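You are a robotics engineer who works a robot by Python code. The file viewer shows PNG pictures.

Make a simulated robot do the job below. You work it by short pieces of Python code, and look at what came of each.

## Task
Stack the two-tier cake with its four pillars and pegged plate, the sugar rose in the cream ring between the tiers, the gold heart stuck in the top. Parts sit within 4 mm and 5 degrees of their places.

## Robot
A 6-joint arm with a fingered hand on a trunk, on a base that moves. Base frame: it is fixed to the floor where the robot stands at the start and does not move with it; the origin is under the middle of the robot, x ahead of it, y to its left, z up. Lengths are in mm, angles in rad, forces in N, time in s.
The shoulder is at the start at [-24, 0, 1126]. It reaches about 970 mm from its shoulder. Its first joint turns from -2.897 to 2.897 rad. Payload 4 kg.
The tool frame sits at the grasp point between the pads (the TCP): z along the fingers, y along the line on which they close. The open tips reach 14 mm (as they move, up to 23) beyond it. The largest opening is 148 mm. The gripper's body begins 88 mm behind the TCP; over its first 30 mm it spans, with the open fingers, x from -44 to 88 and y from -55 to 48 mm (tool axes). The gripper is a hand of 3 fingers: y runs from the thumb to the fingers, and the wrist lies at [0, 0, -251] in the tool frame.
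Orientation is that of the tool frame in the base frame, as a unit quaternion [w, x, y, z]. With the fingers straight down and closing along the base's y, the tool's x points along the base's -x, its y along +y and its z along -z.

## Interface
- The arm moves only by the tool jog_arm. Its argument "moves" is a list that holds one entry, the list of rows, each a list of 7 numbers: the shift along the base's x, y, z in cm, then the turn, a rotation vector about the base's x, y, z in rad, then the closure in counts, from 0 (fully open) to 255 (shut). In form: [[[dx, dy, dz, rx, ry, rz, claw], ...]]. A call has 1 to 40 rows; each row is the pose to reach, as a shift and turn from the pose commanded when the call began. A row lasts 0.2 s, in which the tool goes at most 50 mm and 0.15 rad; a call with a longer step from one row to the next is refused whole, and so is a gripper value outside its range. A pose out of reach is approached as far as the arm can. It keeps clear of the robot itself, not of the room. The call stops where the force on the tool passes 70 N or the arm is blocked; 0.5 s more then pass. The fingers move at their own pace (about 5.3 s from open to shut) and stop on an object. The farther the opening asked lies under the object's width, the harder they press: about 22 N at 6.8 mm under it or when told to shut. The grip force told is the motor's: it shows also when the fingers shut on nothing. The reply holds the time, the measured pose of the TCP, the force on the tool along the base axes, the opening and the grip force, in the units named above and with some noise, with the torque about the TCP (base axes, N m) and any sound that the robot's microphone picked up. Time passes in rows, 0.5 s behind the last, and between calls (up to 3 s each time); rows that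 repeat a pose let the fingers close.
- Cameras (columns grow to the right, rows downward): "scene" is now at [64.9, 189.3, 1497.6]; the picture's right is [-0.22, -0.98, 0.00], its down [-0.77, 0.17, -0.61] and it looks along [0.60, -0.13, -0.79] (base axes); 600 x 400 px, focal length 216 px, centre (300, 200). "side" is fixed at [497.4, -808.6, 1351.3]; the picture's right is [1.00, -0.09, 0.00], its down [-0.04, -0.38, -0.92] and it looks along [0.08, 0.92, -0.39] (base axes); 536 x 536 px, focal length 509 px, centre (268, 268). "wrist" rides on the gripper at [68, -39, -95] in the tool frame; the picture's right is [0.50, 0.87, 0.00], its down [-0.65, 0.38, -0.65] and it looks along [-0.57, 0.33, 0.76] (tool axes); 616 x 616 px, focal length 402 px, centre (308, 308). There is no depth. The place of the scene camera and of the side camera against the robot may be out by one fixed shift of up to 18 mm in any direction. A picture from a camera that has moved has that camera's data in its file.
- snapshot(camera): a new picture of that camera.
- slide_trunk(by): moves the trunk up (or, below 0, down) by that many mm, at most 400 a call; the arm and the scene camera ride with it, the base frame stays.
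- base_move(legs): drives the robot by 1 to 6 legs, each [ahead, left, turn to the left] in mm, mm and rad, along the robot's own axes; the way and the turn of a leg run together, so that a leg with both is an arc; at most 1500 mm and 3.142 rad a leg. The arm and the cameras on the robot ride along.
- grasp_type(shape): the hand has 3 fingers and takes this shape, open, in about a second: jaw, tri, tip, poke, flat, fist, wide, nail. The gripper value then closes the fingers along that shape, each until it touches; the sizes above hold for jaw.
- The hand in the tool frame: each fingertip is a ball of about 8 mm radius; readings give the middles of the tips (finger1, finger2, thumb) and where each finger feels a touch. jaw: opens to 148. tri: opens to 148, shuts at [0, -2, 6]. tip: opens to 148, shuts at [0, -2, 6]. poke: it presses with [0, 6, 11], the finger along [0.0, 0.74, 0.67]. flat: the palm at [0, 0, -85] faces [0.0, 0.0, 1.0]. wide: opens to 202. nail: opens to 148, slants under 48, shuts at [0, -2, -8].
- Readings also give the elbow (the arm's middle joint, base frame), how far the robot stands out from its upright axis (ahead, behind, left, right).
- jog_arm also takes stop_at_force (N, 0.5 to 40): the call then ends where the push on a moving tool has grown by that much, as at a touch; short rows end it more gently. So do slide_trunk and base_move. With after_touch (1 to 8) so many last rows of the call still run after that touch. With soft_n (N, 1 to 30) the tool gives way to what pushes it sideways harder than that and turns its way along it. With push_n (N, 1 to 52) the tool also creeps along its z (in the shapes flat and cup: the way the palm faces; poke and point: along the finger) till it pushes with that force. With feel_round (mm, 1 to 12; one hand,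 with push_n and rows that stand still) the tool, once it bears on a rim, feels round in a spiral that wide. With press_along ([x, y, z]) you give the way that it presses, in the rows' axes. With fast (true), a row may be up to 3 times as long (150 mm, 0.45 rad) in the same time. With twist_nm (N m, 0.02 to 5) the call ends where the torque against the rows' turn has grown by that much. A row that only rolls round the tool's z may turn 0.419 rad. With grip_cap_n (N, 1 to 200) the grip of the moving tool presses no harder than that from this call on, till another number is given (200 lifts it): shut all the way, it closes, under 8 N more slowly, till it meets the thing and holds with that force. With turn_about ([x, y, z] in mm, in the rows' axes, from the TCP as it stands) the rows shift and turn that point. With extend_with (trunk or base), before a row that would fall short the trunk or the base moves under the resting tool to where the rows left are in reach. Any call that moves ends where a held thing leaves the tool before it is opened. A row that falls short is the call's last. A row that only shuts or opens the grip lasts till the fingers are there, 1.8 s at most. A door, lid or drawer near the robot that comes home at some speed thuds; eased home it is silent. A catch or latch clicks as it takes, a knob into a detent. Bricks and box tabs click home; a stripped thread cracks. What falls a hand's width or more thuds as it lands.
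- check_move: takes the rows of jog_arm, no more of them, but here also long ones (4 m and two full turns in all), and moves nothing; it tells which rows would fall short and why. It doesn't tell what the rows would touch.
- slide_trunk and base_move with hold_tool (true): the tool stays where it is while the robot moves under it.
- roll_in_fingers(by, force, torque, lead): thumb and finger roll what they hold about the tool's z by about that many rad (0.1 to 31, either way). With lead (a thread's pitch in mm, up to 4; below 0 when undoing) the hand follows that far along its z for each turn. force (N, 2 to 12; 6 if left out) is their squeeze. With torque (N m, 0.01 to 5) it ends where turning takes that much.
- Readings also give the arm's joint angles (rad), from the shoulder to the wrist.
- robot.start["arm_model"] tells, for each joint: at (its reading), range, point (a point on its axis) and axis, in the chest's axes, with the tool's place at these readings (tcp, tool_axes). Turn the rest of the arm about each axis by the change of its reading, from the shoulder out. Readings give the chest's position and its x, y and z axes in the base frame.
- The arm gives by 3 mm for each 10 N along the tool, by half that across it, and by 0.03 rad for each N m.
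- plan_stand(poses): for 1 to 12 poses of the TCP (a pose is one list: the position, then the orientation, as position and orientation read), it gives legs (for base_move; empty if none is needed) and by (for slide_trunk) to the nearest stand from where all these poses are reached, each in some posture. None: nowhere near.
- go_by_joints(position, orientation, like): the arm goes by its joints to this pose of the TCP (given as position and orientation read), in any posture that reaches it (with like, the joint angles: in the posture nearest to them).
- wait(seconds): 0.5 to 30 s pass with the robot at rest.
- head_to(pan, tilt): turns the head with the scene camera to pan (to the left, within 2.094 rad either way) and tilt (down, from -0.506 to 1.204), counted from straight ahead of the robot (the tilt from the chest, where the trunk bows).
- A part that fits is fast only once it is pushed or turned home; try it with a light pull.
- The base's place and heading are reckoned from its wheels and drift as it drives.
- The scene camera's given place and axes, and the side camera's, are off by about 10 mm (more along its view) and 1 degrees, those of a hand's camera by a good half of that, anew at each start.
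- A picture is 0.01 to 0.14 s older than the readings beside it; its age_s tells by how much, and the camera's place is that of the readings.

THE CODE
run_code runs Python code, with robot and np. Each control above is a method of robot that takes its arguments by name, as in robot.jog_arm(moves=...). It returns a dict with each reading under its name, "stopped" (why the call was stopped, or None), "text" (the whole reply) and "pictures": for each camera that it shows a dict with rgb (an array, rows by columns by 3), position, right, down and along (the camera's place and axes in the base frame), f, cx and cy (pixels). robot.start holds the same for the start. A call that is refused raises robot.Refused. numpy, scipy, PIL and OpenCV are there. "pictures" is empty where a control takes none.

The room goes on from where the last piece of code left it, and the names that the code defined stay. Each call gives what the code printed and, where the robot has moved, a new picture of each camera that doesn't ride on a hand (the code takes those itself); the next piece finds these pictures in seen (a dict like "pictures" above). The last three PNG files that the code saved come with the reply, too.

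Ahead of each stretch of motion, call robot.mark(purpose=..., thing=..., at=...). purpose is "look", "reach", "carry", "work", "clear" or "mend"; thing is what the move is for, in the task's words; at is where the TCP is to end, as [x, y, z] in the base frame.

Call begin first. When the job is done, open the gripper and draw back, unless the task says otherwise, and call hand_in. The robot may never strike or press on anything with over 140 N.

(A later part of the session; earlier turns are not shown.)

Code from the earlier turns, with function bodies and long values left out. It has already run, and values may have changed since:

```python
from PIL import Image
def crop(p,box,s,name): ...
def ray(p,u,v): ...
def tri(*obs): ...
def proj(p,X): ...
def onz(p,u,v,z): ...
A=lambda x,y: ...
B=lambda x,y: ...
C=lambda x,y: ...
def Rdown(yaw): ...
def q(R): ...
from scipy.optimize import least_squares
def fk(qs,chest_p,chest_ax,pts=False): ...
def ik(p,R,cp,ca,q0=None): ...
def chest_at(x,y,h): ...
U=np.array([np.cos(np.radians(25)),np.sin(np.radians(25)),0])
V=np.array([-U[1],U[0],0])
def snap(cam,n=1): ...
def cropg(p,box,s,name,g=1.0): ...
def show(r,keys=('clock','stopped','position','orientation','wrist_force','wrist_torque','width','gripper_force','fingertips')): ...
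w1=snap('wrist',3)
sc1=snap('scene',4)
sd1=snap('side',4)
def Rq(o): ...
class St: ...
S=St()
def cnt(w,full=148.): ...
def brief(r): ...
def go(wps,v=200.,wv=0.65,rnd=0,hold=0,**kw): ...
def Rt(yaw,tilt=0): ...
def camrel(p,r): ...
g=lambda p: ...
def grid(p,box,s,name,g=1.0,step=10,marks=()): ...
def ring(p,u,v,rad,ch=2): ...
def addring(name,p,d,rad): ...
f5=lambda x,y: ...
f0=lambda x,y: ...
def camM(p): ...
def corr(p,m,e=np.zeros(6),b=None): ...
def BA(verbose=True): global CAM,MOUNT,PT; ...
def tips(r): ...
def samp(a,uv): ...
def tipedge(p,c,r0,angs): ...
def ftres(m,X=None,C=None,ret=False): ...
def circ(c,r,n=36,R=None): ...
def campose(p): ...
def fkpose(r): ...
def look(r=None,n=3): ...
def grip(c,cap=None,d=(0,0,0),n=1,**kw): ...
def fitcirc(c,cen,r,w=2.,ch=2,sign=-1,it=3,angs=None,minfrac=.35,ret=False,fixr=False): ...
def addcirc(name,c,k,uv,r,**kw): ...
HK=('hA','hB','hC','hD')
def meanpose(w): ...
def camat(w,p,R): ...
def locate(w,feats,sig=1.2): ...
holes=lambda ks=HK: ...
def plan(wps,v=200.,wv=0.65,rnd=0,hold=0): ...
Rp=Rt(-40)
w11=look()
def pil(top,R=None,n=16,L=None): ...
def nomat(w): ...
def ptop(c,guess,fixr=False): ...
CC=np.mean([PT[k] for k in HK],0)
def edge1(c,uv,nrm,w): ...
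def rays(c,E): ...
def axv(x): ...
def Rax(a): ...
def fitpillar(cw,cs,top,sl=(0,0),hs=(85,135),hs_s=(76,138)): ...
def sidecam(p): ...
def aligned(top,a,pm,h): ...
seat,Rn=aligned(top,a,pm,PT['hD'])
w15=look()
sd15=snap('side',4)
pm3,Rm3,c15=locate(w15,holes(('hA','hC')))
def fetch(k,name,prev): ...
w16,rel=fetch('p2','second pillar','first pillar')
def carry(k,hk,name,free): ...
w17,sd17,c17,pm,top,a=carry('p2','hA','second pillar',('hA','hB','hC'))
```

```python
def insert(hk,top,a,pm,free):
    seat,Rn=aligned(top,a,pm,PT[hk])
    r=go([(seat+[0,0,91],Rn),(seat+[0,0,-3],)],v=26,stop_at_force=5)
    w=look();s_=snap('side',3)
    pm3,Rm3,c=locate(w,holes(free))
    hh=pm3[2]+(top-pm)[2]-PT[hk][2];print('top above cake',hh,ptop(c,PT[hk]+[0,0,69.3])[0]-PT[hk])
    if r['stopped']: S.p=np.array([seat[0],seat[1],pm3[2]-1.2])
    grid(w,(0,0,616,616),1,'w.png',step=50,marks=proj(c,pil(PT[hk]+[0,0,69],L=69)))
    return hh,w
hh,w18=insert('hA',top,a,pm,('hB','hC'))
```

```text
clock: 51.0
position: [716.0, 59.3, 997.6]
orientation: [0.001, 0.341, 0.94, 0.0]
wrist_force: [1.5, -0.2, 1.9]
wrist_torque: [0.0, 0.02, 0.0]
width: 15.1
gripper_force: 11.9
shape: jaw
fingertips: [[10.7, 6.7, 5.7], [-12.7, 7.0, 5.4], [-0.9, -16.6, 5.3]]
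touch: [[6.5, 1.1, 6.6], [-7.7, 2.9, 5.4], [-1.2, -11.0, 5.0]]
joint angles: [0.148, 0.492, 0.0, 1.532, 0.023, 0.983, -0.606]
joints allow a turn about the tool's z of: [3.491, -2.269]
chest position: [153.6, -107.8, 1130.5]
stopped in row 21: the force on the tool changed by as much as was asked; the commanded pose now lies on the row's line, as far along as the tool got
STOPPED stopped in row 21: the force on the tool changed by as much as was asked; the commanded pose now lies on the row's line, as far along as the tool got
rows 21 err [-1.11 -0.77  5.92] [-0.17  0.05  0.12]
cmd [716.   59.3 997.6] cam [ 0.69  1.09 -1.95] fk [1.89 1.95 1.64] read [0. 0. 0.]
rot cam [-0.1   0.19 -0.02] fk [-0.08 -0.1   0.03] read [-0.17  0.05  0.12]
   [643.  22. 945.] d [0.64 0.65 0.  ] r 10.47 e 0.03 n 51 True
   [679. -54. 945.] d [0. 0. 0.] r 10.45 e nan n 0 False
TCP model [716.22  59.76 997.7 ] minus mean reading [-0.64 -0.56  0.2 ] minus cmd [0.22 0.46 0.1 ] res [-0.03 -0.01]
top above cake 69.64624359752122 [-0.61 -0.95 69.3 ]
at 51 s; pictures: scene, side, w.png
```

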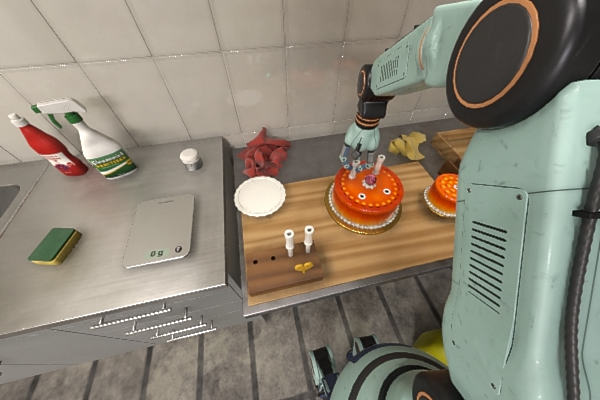

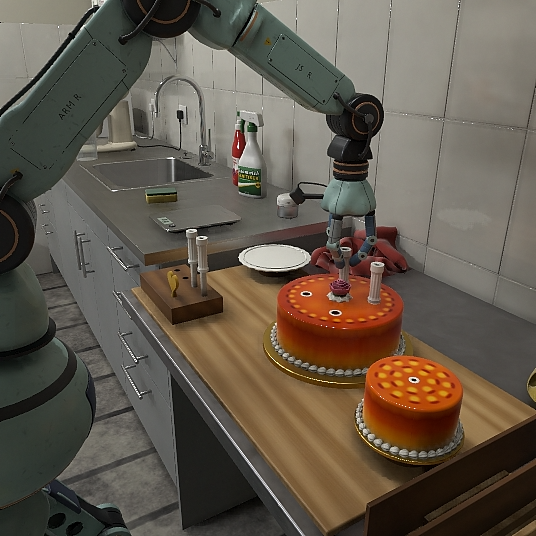

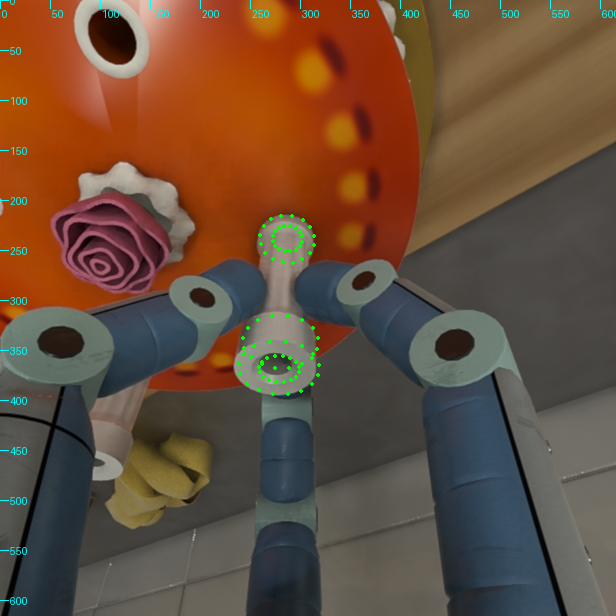

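```python
w19,rel=fetch('p3','third pillar','second pillar')
assert np.linalg.norm(rel[:2]-[1.3,-2])<2
w20,sd20,c20,pm,top,a=carry('p3','hC','third pillar',('hB','hC'))
```

```text
clock: 52.0
position: [715.8, 59.2, 997.2]
orientation: [0.0, 0.341, 0.94, -0.001]
wrist_force: [0.2, 0.5, -0.8]
mean force: [0.33, 0.28, 1.12]
wrist_torque: [0.03, 0.0, 0.01]
width: 39.0
gripper_force: 0.0
shape: jaw
fingertips: [[23.5, 13.1, 6.3], [-23.0, 12.6, 6.1], [0.0, -28.2, 5.5]]
joint angles: [0.148, 0.494, 0.0, 1.534, 0.023, 0.983, -0.606]
joints allow a turn about the tool's z of: [3.491, -2.269]
chest position: [153.6, -107.8, 1130.5]
clock: 55.4
position: [434.9, 202.7, 994.1]
orientation: [0.0, 0.341, 0.94, -0.001]
wrist_force: [-0.8, -0.9, 0.6]
wrist_torque: [-0.02, 0.04, 0.02]
width: 38.7
gripper_force: 0.1
shape: jaw
fingertips: [[22.9, 13.0, 6.4], [-23.0, 12.6, 6.1], [0.5, -27.5, 6.1]]
joint angles: [-0.459, 0.147, 0.0, 2.152, -0.089, 0.726, 0.075]
joints allow a turn about the tool's z of: [2.793, -2.967]
chest position: [153.5, -107.9, 1130.5]
rows 15 err [0.16 0.5  2.36] [-0.11  0.04  0.12]
cmd [434.74 202.2  991.74] cam [ 1.01 -2.    0.35] fk [0.73 0.7  1.72] read [0.16 0.5  2.36]
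rot cam [ 0.01 -0.06  0.01] fk [-0.02 -0.06  0.06] read [-0.11  0.04  0.12]
top rel TCP [-0.18 -2.25 15.82] vs model [-0.35  0.48  0.  ] 10.959852268850712 0.039829284908596385
clock: 57.1
position: [435.1, 202.7, 993.9]
orientation: [0.0, 0.341, 0.94, -0.001]
wrist_force: [-0.3, -0.1, 0.2]
mean force: [0.05, 0.08, 0.0]
wrist_torque: [0.02, -0.02, -0.07]
width: 14.1
gripper_force: 8.6
shape: jaw
fingertips: [[12.8, 6.8, 5.9], [-13.8, 7.9, 4.8], [0.9, -13.2, 5.4]]
touch: [[6.4, 4.0, 5.9], [-8.4, 6.2, 4.4], [-1.6, -7.4, 5.5]]
joint angles: [-0.459, 0.147, 0.0, 2.152, -0.089, 0.726, 0.075]
joints allow a turn about the tool's z of: [2.793, -2.967]
chest position: [153.6, -107.8, 1130.5]
clock: 60.8
position: [677.3, -52.3, 1094.1]
orientation: [-0.001, 0.341, 0.94, -0.001]
wrist_force: [0.1, 0.0, -0.3]
wrist_torque: [0.0, 0.0, 0.02]
width: 14.2
gripper_force: 8.4
shape: jaw
fingertips: [[12.0, 5.9, 6.2], [-13.8, 7.9, 4.8], [-0.2, -14.1, 5.1]]
touch: [[6.7, 2.1, 6.0], [-7.9, 6.3, 4.7], [-1.3, -8.1, 6.0]]
joint angles: [0.363, 0.25, 0.0, 1.648, 0.052, 1.121, -0.829]
joints allow a turn about the tool's z of: [3.84, -2.094]
chest position: [153.7, -107.8, 1130.5]
rows 17 err [-0.76  0.44  1.1 ] [-0.07  0.15  0.12]
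cmd [ 678.06  -52.74 1093.  ] cam [ 0.3  -0.5  -0.12] fk [0.53 0.58 1.19] read [-0.76  0.44  1.1 ]
rot cam [-0.05 -0.05  0.13] fk [0.01 0.01 0.01] read [-0.07  0.15  0.12]
   [643.  22. 945.] d [-0.16  0.25  0.  ] r 10.62 e 0.03 n 72 True
   [679. -54. 945.] d [-0.    0.25  0.  ] r 10.68 e 0.05 n 57 True
TCP model [ 678.21  -52.81 1093.59] minus mean reading [ 0.13 -0.24 -0.13] minus cmd [ 0.15 -0.07  0.59] res [ 0.04  0.12 -0.06 -0.13]
top [ 681.43  -53.3  1110.02] tilt deg [1.37 1.11] r [6.42 6.34] med res 0.4238579834609387
tip - hole [-1.61 -2.35 11.18]
at 61 s; pictures: scene, side, a.png, b.png
```

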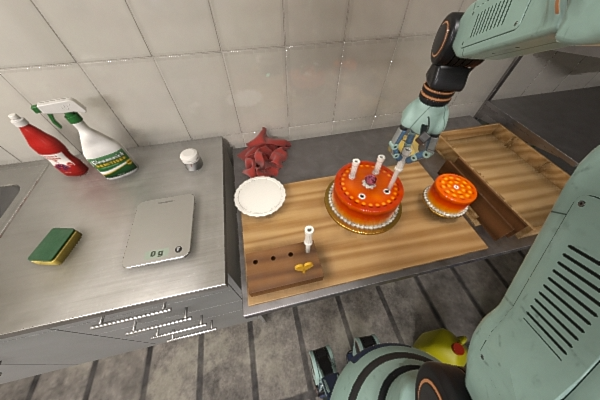

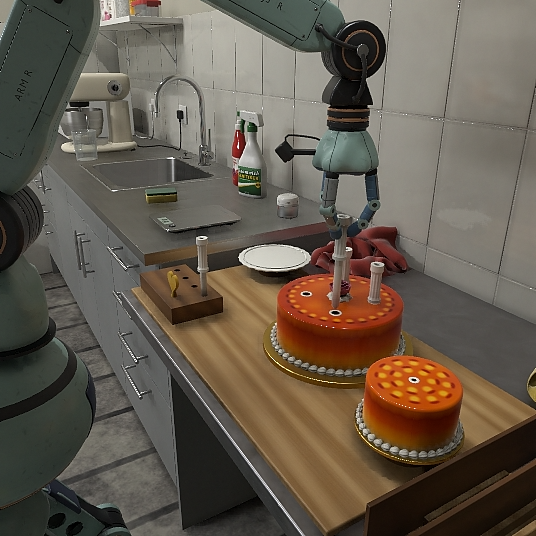

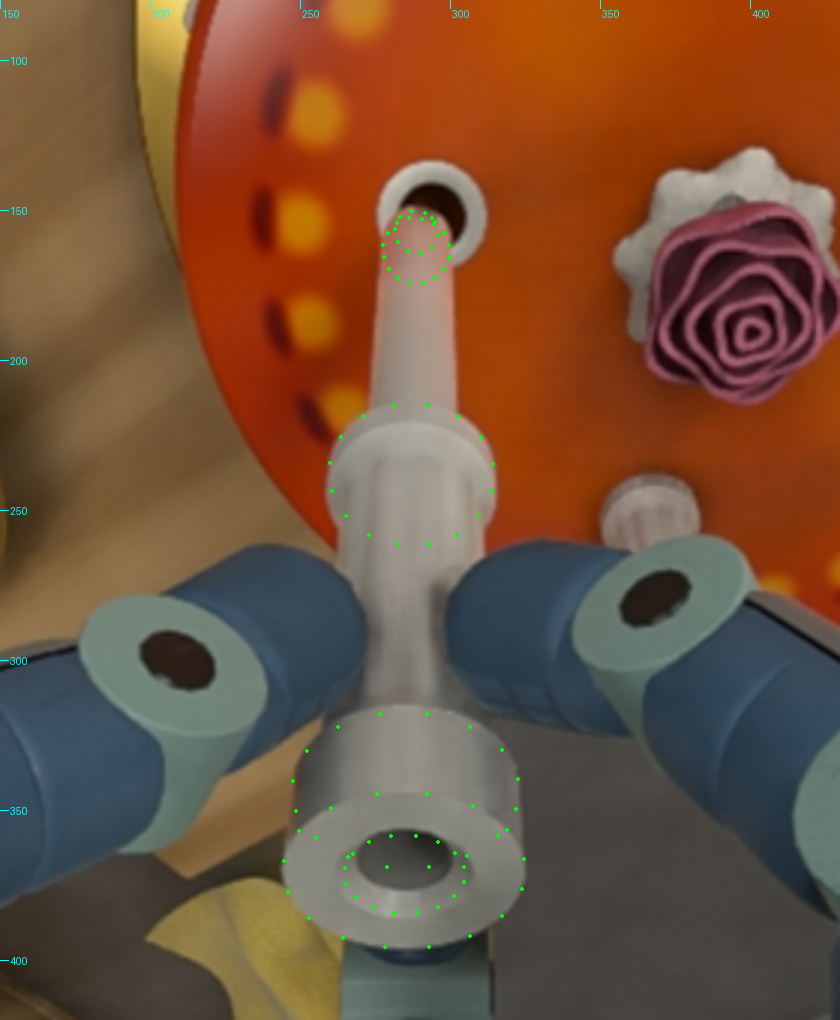

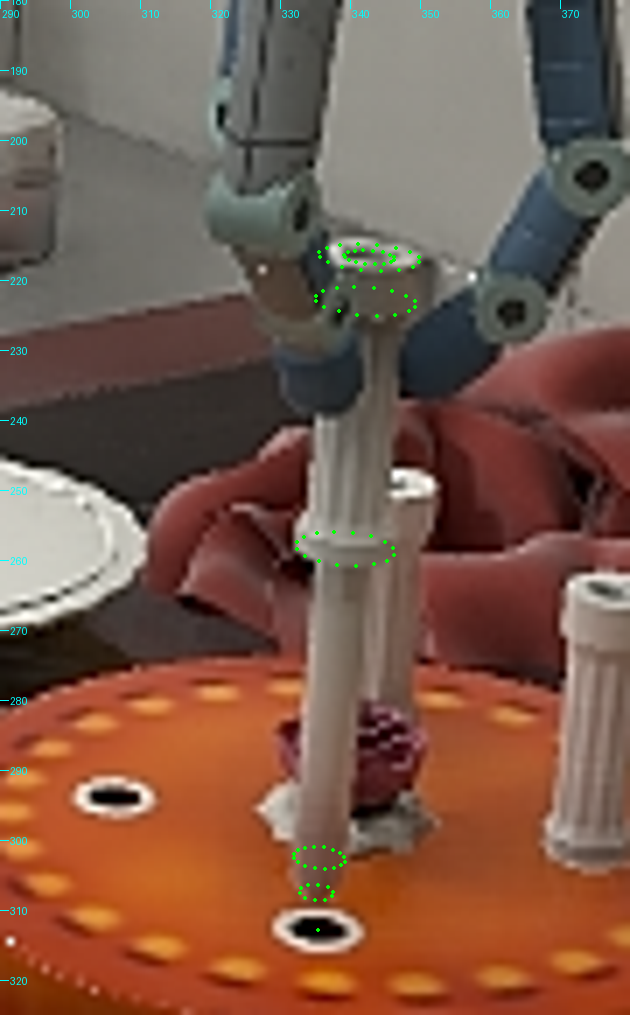

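```python
hh,w21=insert('hC',top,a,pm,('hB',))
```

```text
clock: 65.8
position: [676.6, -52.5, 998.0]
orientation: [0.007, 0.342, 0.94, 0.012]
wrist_force: [-0.1, -0.6, 2.0]
wrist_torque: [-0.03, 0.0, -0.04]
width: 14.2
gripper_force: 10.8
shape: jaw
fingertips: [[10.3, 6.1, 6.2], [-13.3, 6.9, 4.7], [-0.2, -14.1, 5.1]]
touch: [[6.9, 2.3, 5.2], [-8.3, 4.5, 4.8], [-1.4, -8.8, 5.4]]
joint angles: [0.361, 0.349, 0.0, 1.798, 0.084, 0.85, -0.859]
joints allow a turn about the tool's z of: [3.84, -2.094]
chest position: [153.5, -107.8, 1130.5]
stopped in row 21: the force on the tool changed by as much as was asked; the commanded pose now lies on the row's line, as far along as the tool got
STOPPED stopped in row 21: the force on the tool changed by as much as was asked; the commanded pose now lies on the row's line, as far along as the tool got
rows 21 err [0.22 0.56 5.17] [-0.09  0.15  0.01]
cmd [676.6 -52.5 998. ] cam [ 0.51 -0.11 -0.94] fk [1.03 0.92 0.59] read [0. 0. 0.]
rot cam [0.05 0.12 0.09] fk [-0.07  0.12  0.03] read [-0.09  0.15  0.01]
   [643.  22. 945.] d [0.46 0.02 0.  ] r 10.54 e 0.03 n 72 True
TCP model [676.7  -52.2  997.76] minus mean reading [-0.41  0.03 -0.13] minus cmd [ 0.1   0.3  -0.24] res [-0.   -0.02]
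top above cake 69.27151761202185 [ 0.31  0.7  69.3 ]
at 66 s; pictures: scene, side, w.png
```

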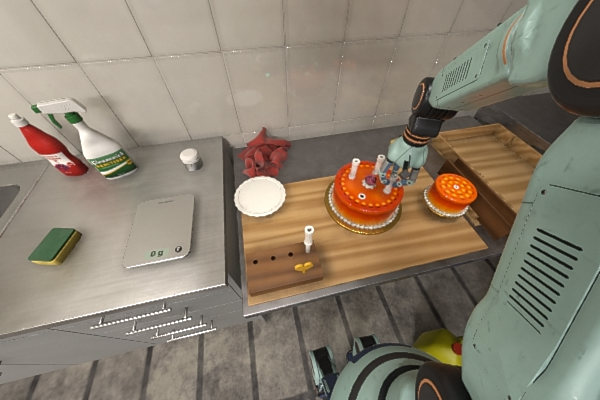

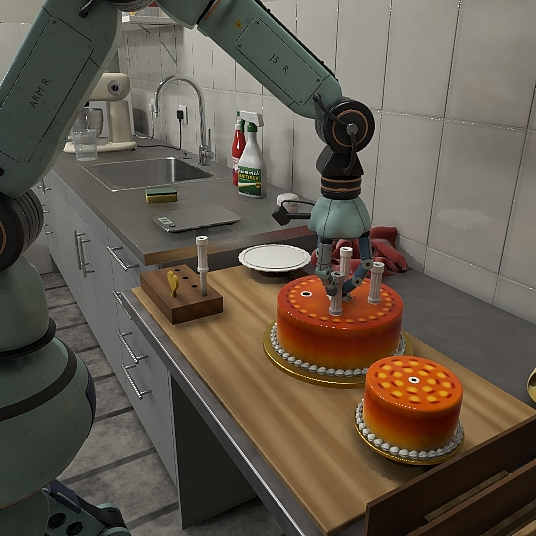

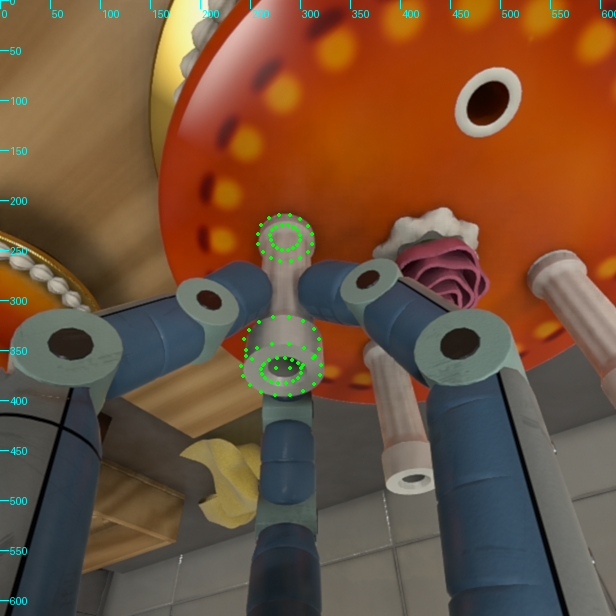

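```python
w22,rel=fetch('p4','fourth pillar','third pillar')
assert np.linalg.norm(rel[:2]-[1.3,-2])<2.5
grip(255,12);h=PT['hB'];p0=S.p.copy()
assert 12<S.last['width']<19
robot.mark(purpose='carry',thing='fourth pillar',at=(h+[0,0,52]).tolist())
hov=np.array([h[0]-1.3,h[1]+1.8,1093])
go([(p0+[0,0,90],),(np.r_[(p0+.35*(hov-p0))[:2],1128],),(hov+[0,0,30],),(hov,)],v=200,rnd=30)
w23=look();sd23=snap('side',4)
pm,Rm,c23=locate(w23,holes(('hB',)))
top,a=fitpillar(c23,sidecam(sd23),pm+[1.3,-2,rel[2]+.3]);print('tip - hole',top-a*154-h)
X=np.vstack([pil(top,Rax(a),L=145),circ(top-a*154,4,10),[h]])
grid(w23,(150,80,430,420),3,'a.png',step=50,marks=proj(c23,X))
u=int(proj(CAM['sd'],h)[0]);grid(sd23,(u-45,180,u+45,325),7,'b.png',g=.9,marks=proj(CAM['sd'],X))
```

```text
clock: 67.0
position: [676.7, -52.5, 997.6]
orientation: [0.007, 0.342, 0.94, 0.012]
wrist_force: [0.2, -0.3, -0.1]
mean force: [-0.24, 0.17, 0.59]
wrist_torque: [-0.01, -0.02, 0.01]
width: 38.6
gripper_force: 0.0
shape: jaw
fingertips: [[23.0, 13.8, 5.8], [-24.2, 13.9, 6.9], [-0.1, -26.9, 5.5]]
joint angles: [0.361, 0.349, 0.0, 1.799, 0.084, 0.848, -0.859]
joints allow a turn about the tool's z of: [3.84, -2.094]
chest position: [153.6, -107.8, 1130.5]
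clock: 70.3
position: [456.2, 156.8, 993.6]
orientation: [0.0, 0.343, 0.939, 0.001]
wrist_force: [-0.3, -0.1, -0.4]
wrist_torque: [0.01, -0.01, -0.01]
width: 38.6
gripper_force: 0.0
shape: jaw
fingertips: [[23.0, 13.8, 5.8], [-24.2, 13.9, 6.9], [-0.1, -26.9, 5.5]]
joint angles: [-0.328, 0.103, 0.0, 2.211, -0.065, 0.7, -0.07]
joints allow a turn about the tool's z of: [2.967, -2.967]
chest position: [153.6, -107.8, 1130.5]
rows 14 err [-0.02 -0.39  1.93] [ 0.11 -0.04 -0.13]
cmd [456.22 157.19 991.67] cam [ 0.32 -1.75 -0.5 ] fk [ 1.66 -0.15  1.16] read [-0.02 -0.39  1.93]
rot cam [ 0.11 -0.07 -0.08] fk [ 0.17 -0.15 -0.07] read [ 0.11 -0.04 -0.13]
top rel TCP [ 0.38 -1.91 16.44] vs model [0.23 0.33 0.  ] 11.121332696443488 0.0563555588913367
clock: 71.9
position: [456.3, 156.8, 993.9]
orientation: [0.0, 0.343, 0.939, 0.001]
wrist_force: [0.0, 0.1, 0.2]
mean force: [-0.02, 0.12, 0.3]
wrist_torque: [0.03, 0.02, 0.0]
width: 12.4
gripper_force: 8.5
shape: jaw
fingertips: [[11.6, 7.3, 6.3], [-13.6, 8.7, 5.2], [-0.5, -12.7, 5.9]]
touch: [[7.0, 4.4, 6.5], [-9.1, 5.5, 4.2], [0.6, -7.1, 5.8]]
joint angles: [-0.328, 0.103, 0.0, 2.211, -0.065, 0.7, -0.07]
joints allow a turn about the tool's z of: [2.967, -2.967]
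chest position: [153.6, -107.8, 1130.5]
clock: 74.8
position: [643.2, 22.2, 1092.6]
orientation: [-0.001, 0.343, 0.939, 0.001]
wrist_force: [0.2, -0.7, 0.2]
wrist_torque: [-0.01, -0.01, -0.02]
width: 13.9
gripper_force: 8.5
shape: jaw
fingertips: [[11.6, 7.3, 6.3], [-13.6, 8.7, 5.2], [-0.2, -14.5, 4.6]]
touch: [[7.6, 3.3, 5.6], [-8.3, 6.3, 5.2], [-0.6, -7.6, 6.4]]
joint angles: [0.188, 0.19, 0.0, 1.733, 0.031, 1.086, -0.646]
joints allow a turn about the tool's z of: [3.665, -2.269]
chest position: [153.7, -107.8, 1130.5]
rows 13 err [ 1.36 -1.15 -0.4 ] [ 0.15  0.07 -0.13]
cmd [ 641.84   23.35 1093.  ] cam [ 1.95 -0.94 -1.78] fk [ 2.2   0.78 -0.09] read [ 1.36 -1.15 -0.4 ]
rot cam [ 0.21  0.02 -0.09] fk [ 0.2  -0.14 -0.05] read [ 0.15  0.07 -0.13]
   [643.  22. 945.] d [0.5  0.21 0.  ] r 10.68 e 0.05 n 56 True
TCP model [ 643.24   22.7  1092.12] minus mean reading [-0.43 -0.21 -0.12] minus cmd [ 1.41 -0.65 -0.88] res [-0.03 -0.04]
top [ 646.55   22.33 1109.35] tilt deg [0.28 1.1 ] r [6.41 6.69] med res 0.3719643417525228
tip - hole [ 2.66 -2.18 10.48]
at 75 s; pictures: scene, side, a.png, b.png
```

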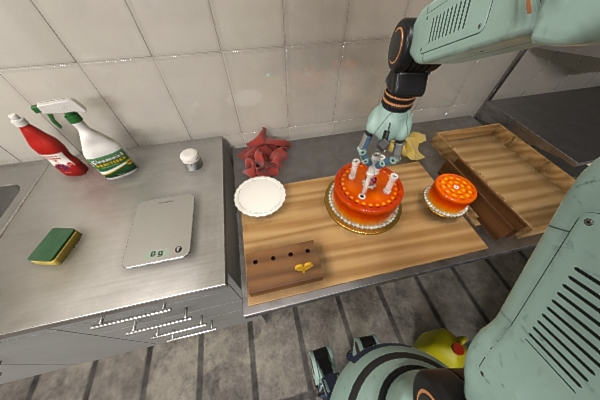

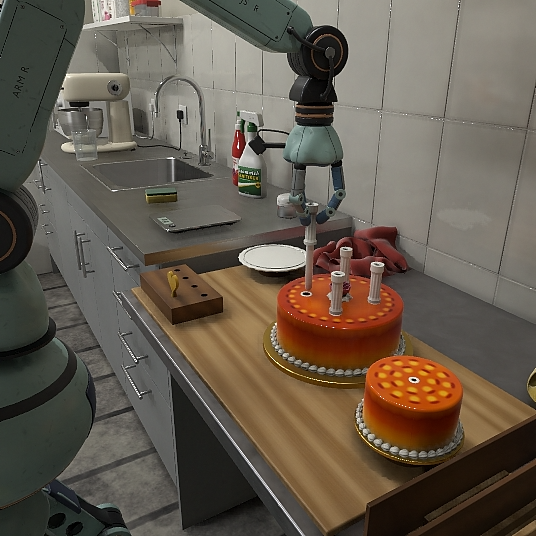

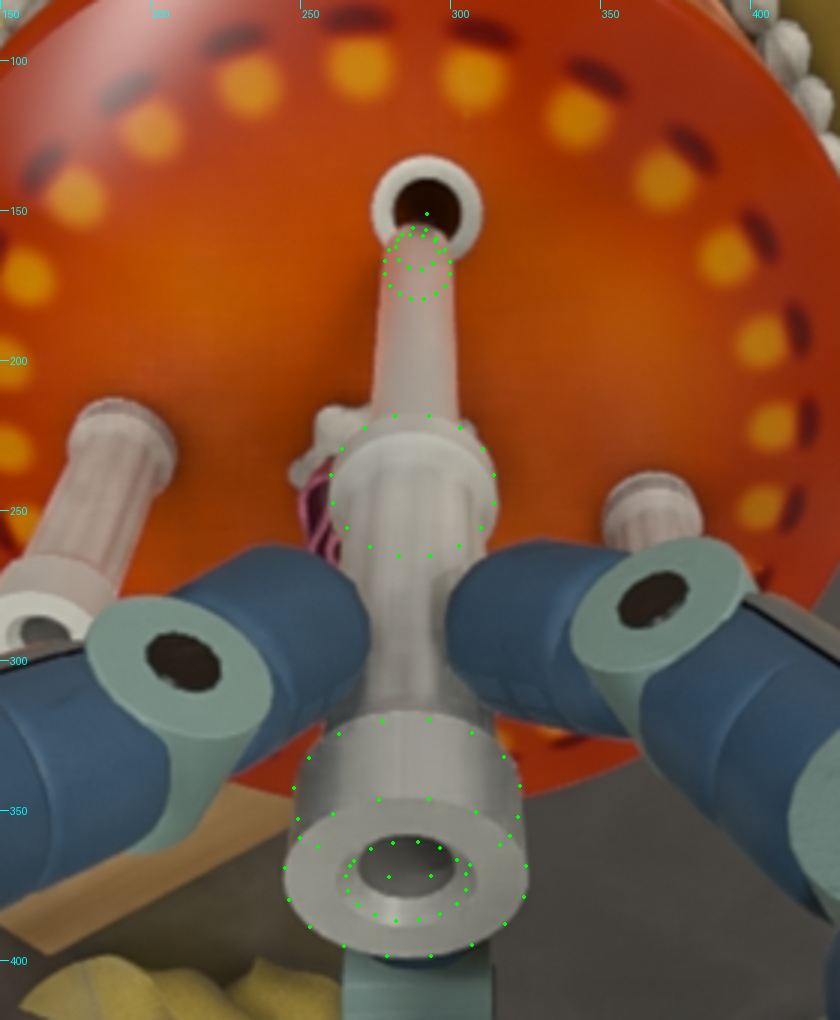

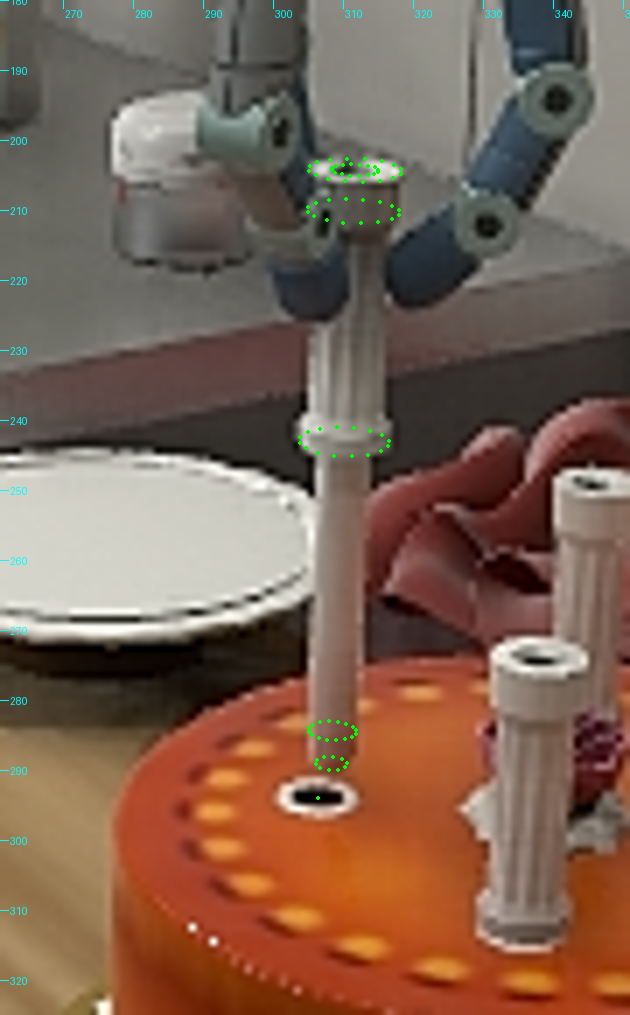

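```python
hh,w24=insert('hB',top-[.5,0,0],a,pm,())
# plate from the earlier views
def edgecirc(c,cen,r,w,angs=None,n=90):
    a=np.radians(np.linspace(0,360,n,endpoint=False) if angs is None else np.array(angs));D=np.c_[np.cos(a),np.sin(a),0*a];T=np.c_[-np.sin(a),np.cos(a),0*a]
    uv=proj(c,cen+r*D);tg=proj(c,cen+r*D+T)-uv;nr=np.c_[tg[:,1],-tg[:,0]];nr/=np.linalg.norm(nr,axis=1)[:,None]
    return edge1(c,uv,nr,w)
pl,_=tri((CAM['sd'],274.8,257.5),(CAM['sc1'],260,196),(CAM['sc0'],223.8,188.4));print(pl,_)
c16=camat(w16,*meanpose(w16))
X=np.vstack([circ(pl,86,60),circ(pl,74,60)])
ims=[grid(w1,(420,340,560,440),6,None,marks=proj(CAM['w1'],X)),grid(w11,(315,345,485,485),5,None,marks=proj(CAM['w11'],X)),grid(sd1,(230,235,320,290),9,None,marks=proj(CAM['sd'],X)),grid(sc1,(215,165,300,225),9,None,marks=proj(CAM['sc1'],X))]
def mont(ims,name,nc=2):
    W=max(i.width for i in ims);H=max(i.height for i in ims);M=Image.new('RGB',(W*nc,H*(-(-len(ims)//nc))))
    for k,i in enumerate(ims): M.paste(i,(W*(k%nc),H*(k//nc)))
    M.save(name)
mont(ims,'a.png')
```

```text
clock: 79.6
position: [638.5, 24.1, 997.5]
orientation: [0.0, 0.343, 0.939, 0.011]
wrist_force: [0.0, -0.5, 1.4]
wrist_torque: [0.01, 0.0, -0.01]
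width: 13.7
gripper_force: 9.8
shape: jaw
fingertips: [[11.4, 6.0, 6.2], [-13.6, 8.7, 5.2], [0.4, -14.0, 6.0]]
touch: [[7.2, 2.5, 6.2], [-8.5, 5.6, 5.4], [0.0, -7.9, 6.9]]
joint angles: [0.19, 0.297, 0.0, 1.878, 0.056, 0.826, -0.67]
joints allow a turn about the tool's z of: [3.665, -2.269]
chest position: [153.5, -107.8, 1130.5]
stopped in row 21: the force on the tool changed by as much as was asked; the commanded pose now lies on the row's line, as far along as the tool got
STOPPED stopped in row 21: the force on the tool changed by as much as was asked; the commanded pose now lies on the row's line, as far along as the tool got
rows 21 err [-0.51  1.2   3.96] [ 0.08 -0.15 -0.13]
cmd [638.5  24.1 997.5] cam [ 0.26 -2.16 -0.73] fk [ 1.65 -0.74  0.46] read [0. 0. 0.]
rot cam [-0.06 -0.16 -0.04] fk [-0.03 -0.17 -0.12] read [ 0.08 -0.15 -0.13]
TCP model [639.14  23.13 997.41] minus mean reading [0. 0. 0.] minus cmd [ 0.64 -0.97 -0.09] res []
top above cake 69.74562836622772 [-0.35  0.46 69.3 ]
[621.56 355.24 883.39] [1.0269811661252697, 1.2102293823539727, 0.848965943694344]
at 80 s; pictures: scene, side, w.png, a.png
```

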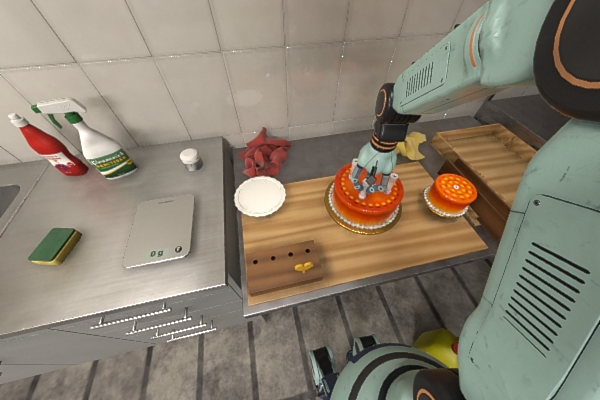

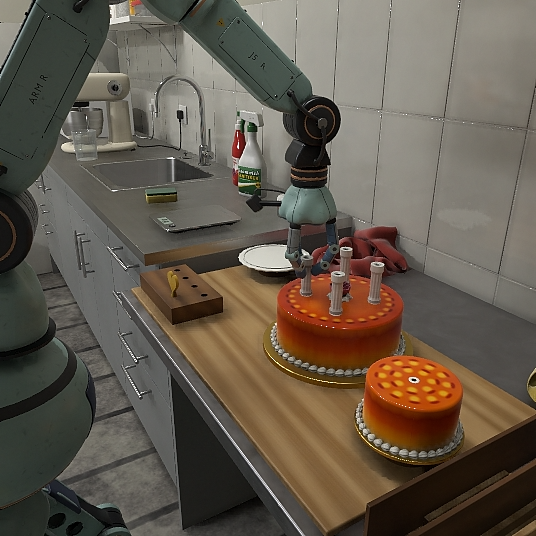

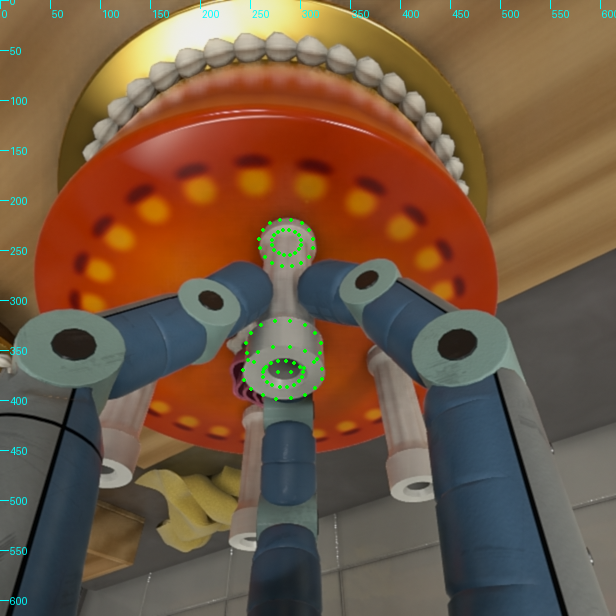

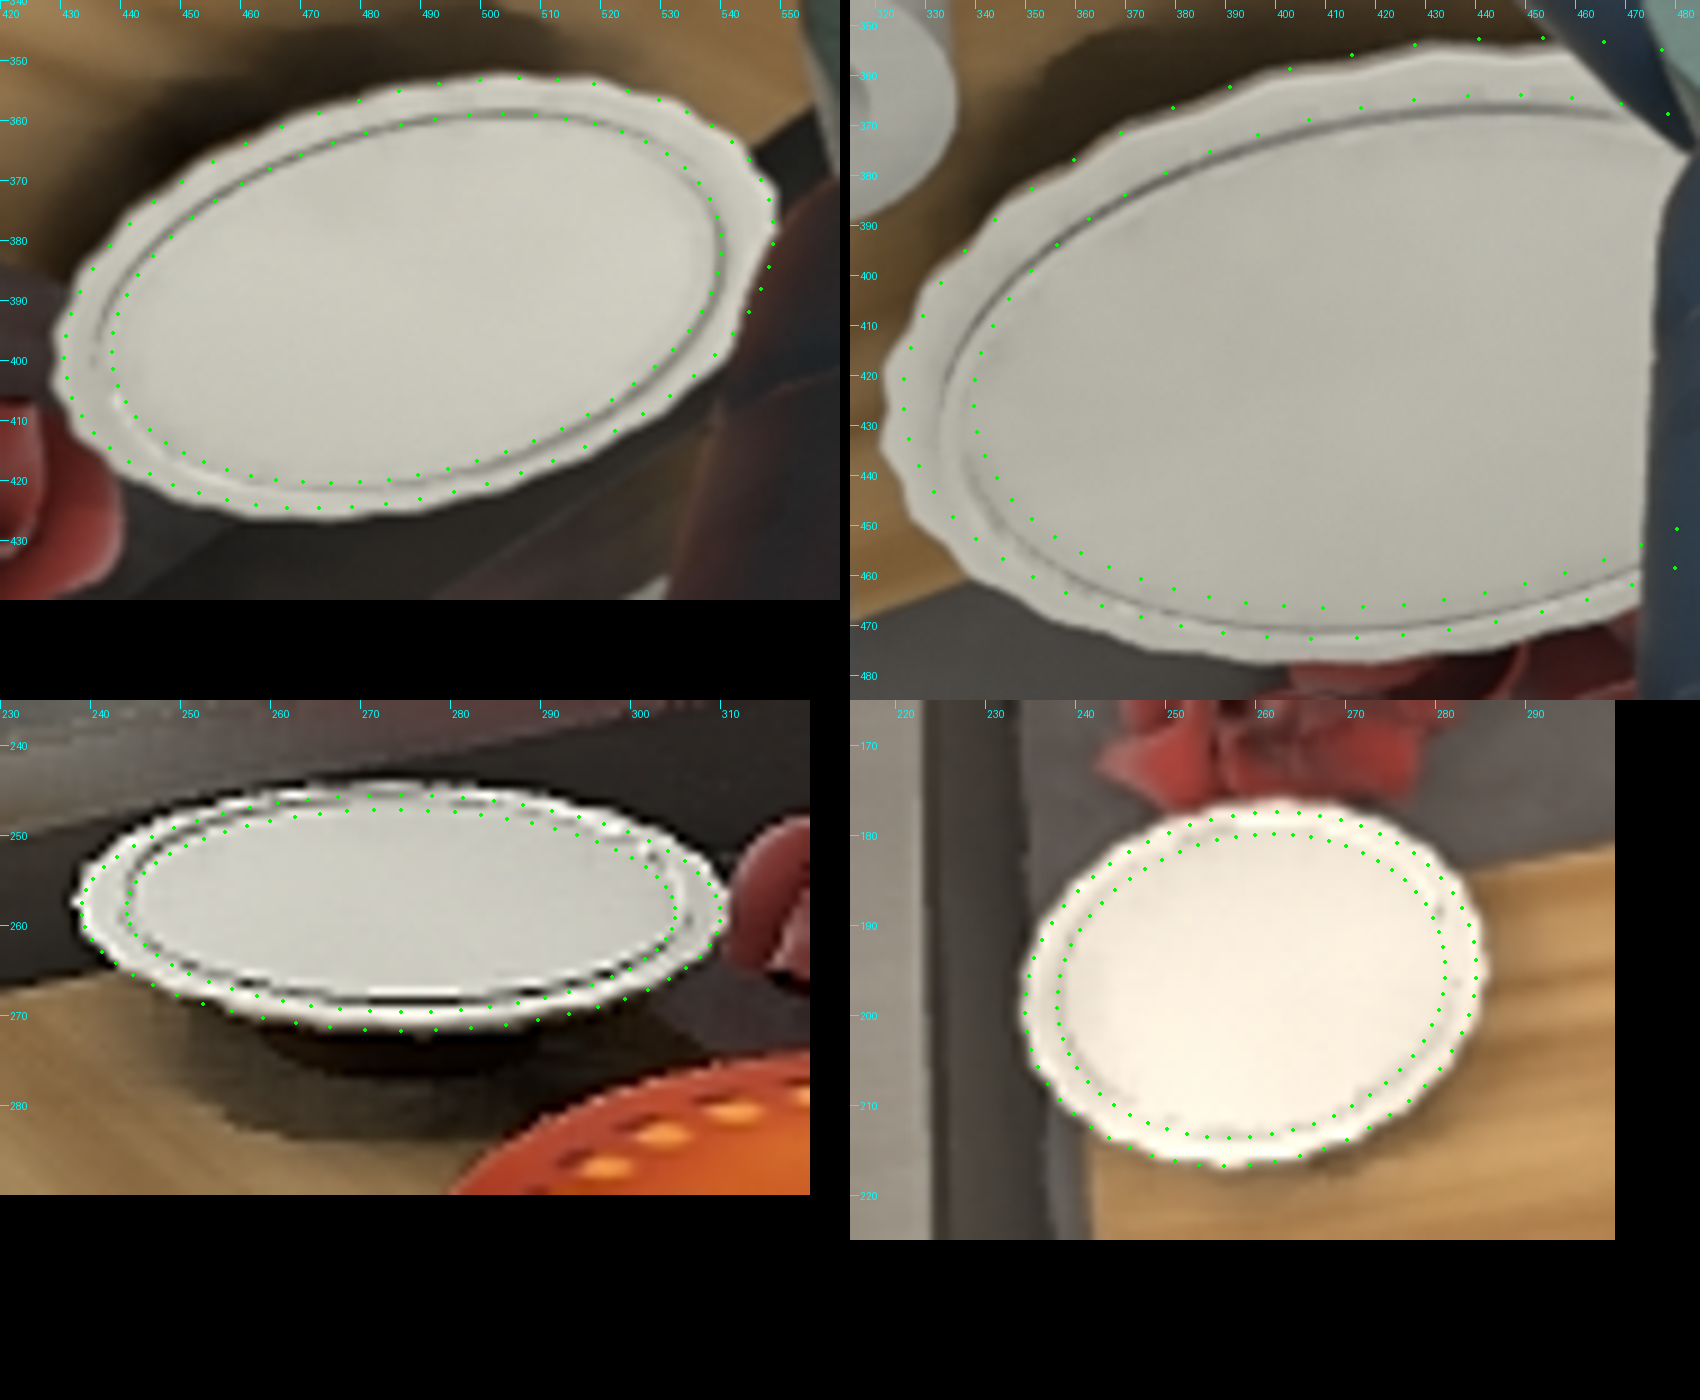

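```python
def backz(c,E,z):
    d=rays(c,E);return c['position']+d*((z-c['position'][2])/d[:,2])[:,None]
def rim(c,cen,w=4,n=360):
    a=np.linspace(0,2*np.pi,n,endpoint=False);D=np.c_[np.cos(a),np.sin(a),0*a]
    t=np.linspace(87-w,87+w+1,101);uv=proj(c,cen+D[:,None]*t[None,:,None]);I=samp(c['f32'][...,2],uv)
    gr=-np.gradient(I,axis=1);mx=gr.max(1);wt=np.clip(gr-.5*mx[:,None],0,None)+1e-12;rr=(wt*t).sum(1)/wt.sum(1)
    Rr_=samp(c['f32'][...,0],uv)
    ok=(I[:,0]>130)&(I[:,0]-I[:,-1]>50)&(Rr_[:,-1]>I[:,-1]-8)&(Rr_[:,0]>I[:,0]-5)&(uv.min((1,2))>1)&(uv.max((1,2))<615)
    return a,rr,ok,proj(c,cen+D*rr[:,None])
def scal(c,cen,Ns=range(16,34)):
    cen=np.array(cen,float)
    for _ in range(3):
        a,rr,ok,E=rim(c,cen);vd=np.arctan2(*(cen-c['position'])[1::-1]);near=np.clip(-np.cos(a-vd),0,None)
        best=None
        for N in Ns:
            A_=np.c_[np.ones_like(a),np.cos(a),np.sin(a),near,np.cos(N*a),np.sin(N*a)]
            s=least_squares(lambda x:(A_@x-rr)[ok],[87,0,0,0,0,0],loss='cauchy',f_scale=.3)
            if best is None or s.cost<best[0]: best=(s.cost,N,s.x)
        cen[:2]+=best[2][1:3]
    _,N,x=best;ph=np.degrees(np.arctan2(x[5],x[4]))/N
    print('cen',cen,'R %.2f near %.2f N %d amp %.2f crest %.2f n %d'%(x[0],x[3],N,np.hypot(*x[4:]),ph,ok.sum()))
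    return cen,ph
for z in(885,887):
    for c in(CAM['w1'],CAM['w11'],c16,CAM['w3'],CAM['w0']): scal(c,[623,354,z])
plc=np.array([623,354,886.])
o,d=ray(CAM['sd'],277.0,272.3)
tt=np.linspace(1100,1260,1601);X=o+tt[:,None]*d;i=np.argmin(np.abs(np.linalg.norm(X[:,:2]-plc[:2],axis=1)-59.2));print('peg',X[i],np.degrees(np.arctan2(*(X[i]-plc)[1::-1])))
print('holes',[np.degrees(np.arctan2(*(PT[k]-CC)[1::-1])) for k in HK],[np.linalg.norm(PT[k]-CC) for k in HK])
def topview(c,cen,half,z,s=2.):
    n=int(2*half*s);g_=(np.arange(n)+.5)/s-half;uu,vv=np.meshgrid(-g_,-g_,indexing='ij')
    X=np.array([cen[0],cen[1],z])+uu[...,None]*U+vv[...,None]*V;uv=proj(c,X)
    return Image.fromarray(np.stack([samp(c['f32'][...,k],uv) for k in range(3)],-1).clip(0,255).astype(np.uint8))
from PIL import ImageDraw
ims=[]
for c,z in((CAM['sc1'],886),(CAM['sc1'],907),(CAM['w1'],886),(CAM['w2'],886)):
    im=topview(c,plc,170,z);d_=ImageDraw.Draw(im)
    for an in(-155,-35,85):
        u_,v_=109*np.cos(np.radians(an-25)),109*np.sin(np.radians(an-25));x,y=(170-v_)*2,(170-u_)*2;d_.ellipse([x-17,y-17,x+17,y+17],outline='lime')
    ims.append(im)
mont(ims,'a.png')
```

```text
cen [622.66 355.09 885.  ] R 87.83 near 1.22 N 24 amp 0.78 crest -2.89 n 352
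cen [625.1  354.04 885.  ] R 88.86 near 0.90 N 24 amp 0.82 crest -2.96 n 226
cen [624.59 355.09 885.  ] R 87.95 near 1.57 N 24 amp 0.82 crest -2.85 n 190
cen [626.32 354.5  885.  ] R 87.05 near 4.04 N 24 amp 0.64 crest -1.70 n 103
cen [624.57 356.08 885.  ] R 87.79 near 1.93 N 24 amp 0.66 crest -3.30 n 218
cen [622.32 352.14 887.  ] R 87.36 near 1.24 N 24 amp 0.78 crest -2.91 n 346
cen [621.87 353.61 887.  ] R 88.01 near 0.85 N 24 amp 0.83 crest -2.95 n 226
cen [621.63 354.2  887.  ] R 87.05 near 1.54 N 24 amp 0.82 crest -2.85 n 195
cen [623.61 353.66 887.  ] R 86.38 near 4.27 N 24 amp 0.71 crest -1.77 n 103
cen [622.57 352.95 887.  ] R 87.48 near 1.86 N 24 amp 0.67 crest -3.47 n 217
peg [621.13 294.84 870.95] -91.81328974726036
holes [np.float64(70.69114225396761), np.float64(160.65482679489966), np.float64(-109.34297002663922), np.float64(-19.338430278245838)] [np.float64(59.21962823027242), np.float64(59.179768503035184), np.float64(59.226581525029026), np.float64(59.2150240275689)]
at 80 s; pictures: a.png
```

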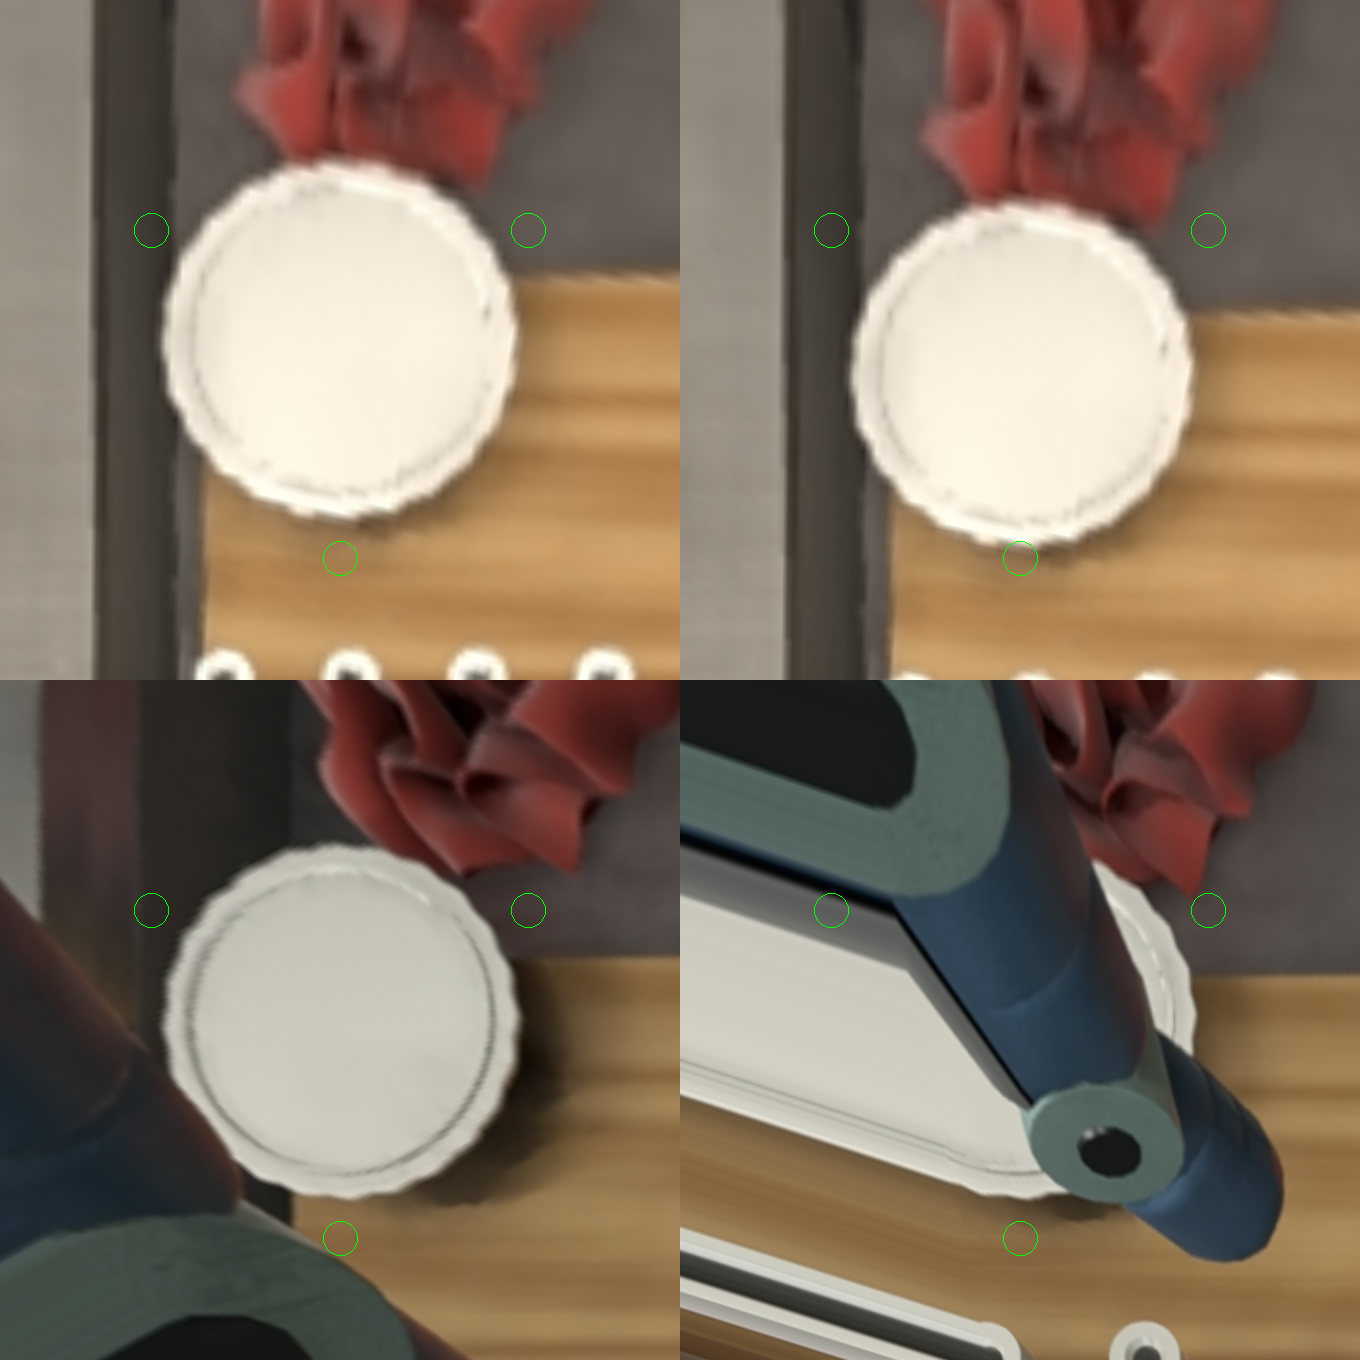

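```python
plc=np.array([622.4,353.6,886.5])
robot.mark(purpose='clear',thing='fourth pillar',at=(S.p+[0,0,60]).tolist())
grip(cnt(38))
Rpl=Rt(-70.4)
robot.mark(purpose='reach',thing='pegged plate',at=(plc+[0,0,-8]).tolist())
r=go([(S.p+[0,0,50],Rt(-45),cnt(48)),(S.p+[-3,45,85],Rt(-55),cnt(62))],v=180,rnd=20)
w25=look();sd25=snap('side',5);sc25=snap('scene',3)
r=go([(plc+[0,-60,150],Rpl,cnt(105)),(plc+[0,0,75],None,cnt(125))],v=220,rnd=40)
r=robot.grasp_type(shape='wide');brief(r);S.last=r;S.c=0
w26=look();sd26=snap('side',4)
c26=camat(w26,*meanpose(w26))
for z in(885,887): scal(c26,[*plc[:2],z],[24])
grid(w25,(0,0,616,616),2,'a.png',step=50);grid(w26,(0,0,616,616),2,'b.png',step=50,marks=proj(c26,circ(plc,87.5,72)))
grid(sd26,(210,150,340,290),7,'c.png',g=.8)
```

```text
clock: 80.8
position: [638.6, 24.1, 997.0]
orientation: [0.0, 0.343, 0.939, 0.011]
wrist_force: [-0.7, 0.6, -0.6]
mean force: [0.04, 0.23, 0.93]
wrist_torque: [0.03, -0.02, -0.01]
width: 38.4
gripper_force: 0.0
shape: jaw
fingertips: [[22.7, 12.5, 5.4], [-23.8, 14.0, 6.0], [-0.4, -27.0, 5.6]]
joint angles: [0.19, 0.298, 0.0, 1.88, 0.056, 0.826, -0.67]
joints allow a turn about the tool's z of: [3.665, -2.269]
chest position: [153.6, -107.8, 1130.5]
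clock: 82.7
position: [636.6, 69.5, 1081.7]
orientation: [0.001, 0.46, 0.888, -0.002]
wrist_force: [-0.4, 0.5, 0.6]
wrist_torque: [0.0, -0.03, 0.0]
width: 61.3
gripper_force: 0.1
shape: jaw
fingertips: [[32.7, 19.7, 6.6], [-33.9, 19.8, 6.4], [-0.5, -39.1, 6.4]]
joint angles: [0.084, 0.216, 0.0, 1.726, 0.007, 1.07, -0.272]
joints allow a turn about the tool's z of: [3.142, -2.618]
chest position: [153.6, -107.9, 1130.5]
rows 7 err [0.59 1.6  0.49] [-0.26  0.    0.23]
cmd [ 636.01   67.9  1081.21] cam [ 0.11  0.13 -0.91] fk [0.04 0.38 0.67] read [0.59 1.6  0.49]
rot cam [-0.23  0.03  0.21] fk [-0.29 -0.    0.06] read [-0.26  0.    0.23]
clock: 85.1
position: [621.7, 353.6, 962.6]
orientation: [-0.001, 0.576, 0.818, -0.002]
wrist_force: [0.5, -0.3, -0.7]
wrist_torque: [0.0, -0.01, 0.02]
width: 123.1
gripper_force: 0.1
shape: jaw
fingertips: [[60.9, 34.8, 5.7], [-61.4, 34.9, 6.2], [-0.7, -69.8, 5.8]]
joint angles: [-0.377, 0.738, 0.0, 1.196, -0.054, 1.087, 0.482]
joints allow a turn about the tool's z of: [2.443, -3.491]
chest position: [153.7, -107.8, 1130.5]
rows 11 err [-0.7  0.   1.1] [-0.12  0.23  0.1 ]
clock: 86.0
position: [621.6, 353.4, 962.8]
orientation: [-0.001, 0.576, 0.818, -0.002]
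wrist_force: [-0.3, 0.3, -0.3]
wrist_torque: [-0.01, -0.02, 0.0]
width: 199.9
gripper_force: 0.0
shape: wide
fingertips: [[94.3, 55.3, -11.6], [-92.7, 54.1, -10.8], [-0.2, -108.2, -13.0]]
joint angles: [-0.375, 0.738, 0.0, 1.199, -0.052, 1.086, 0.48]
chest position: [153.6, -107.8, 1130.5]
cmd [622.4 353.6 961.5] cam [ 0.63 -0.67  0.09] fk [0.99 0.2  0.8 ] read [-0.8 -0.2  1.3]
rot cam [0.05 0.16 0.07] fk [-0.06  0.22  0.05] read [-0.12  0.23  0.1 ]
cen [621.64 352.05 885.  ] R 88.36 near -0.16 N 24 amp 0.84 crest -2.79 n 284
cen [620.96 352.75 887.  ] R 87.30 near -0.16 N 24 amp 0.83 crest -2.79 n 283
at 86 s; pictures: scene, side, a.png, b.png, c.png
```

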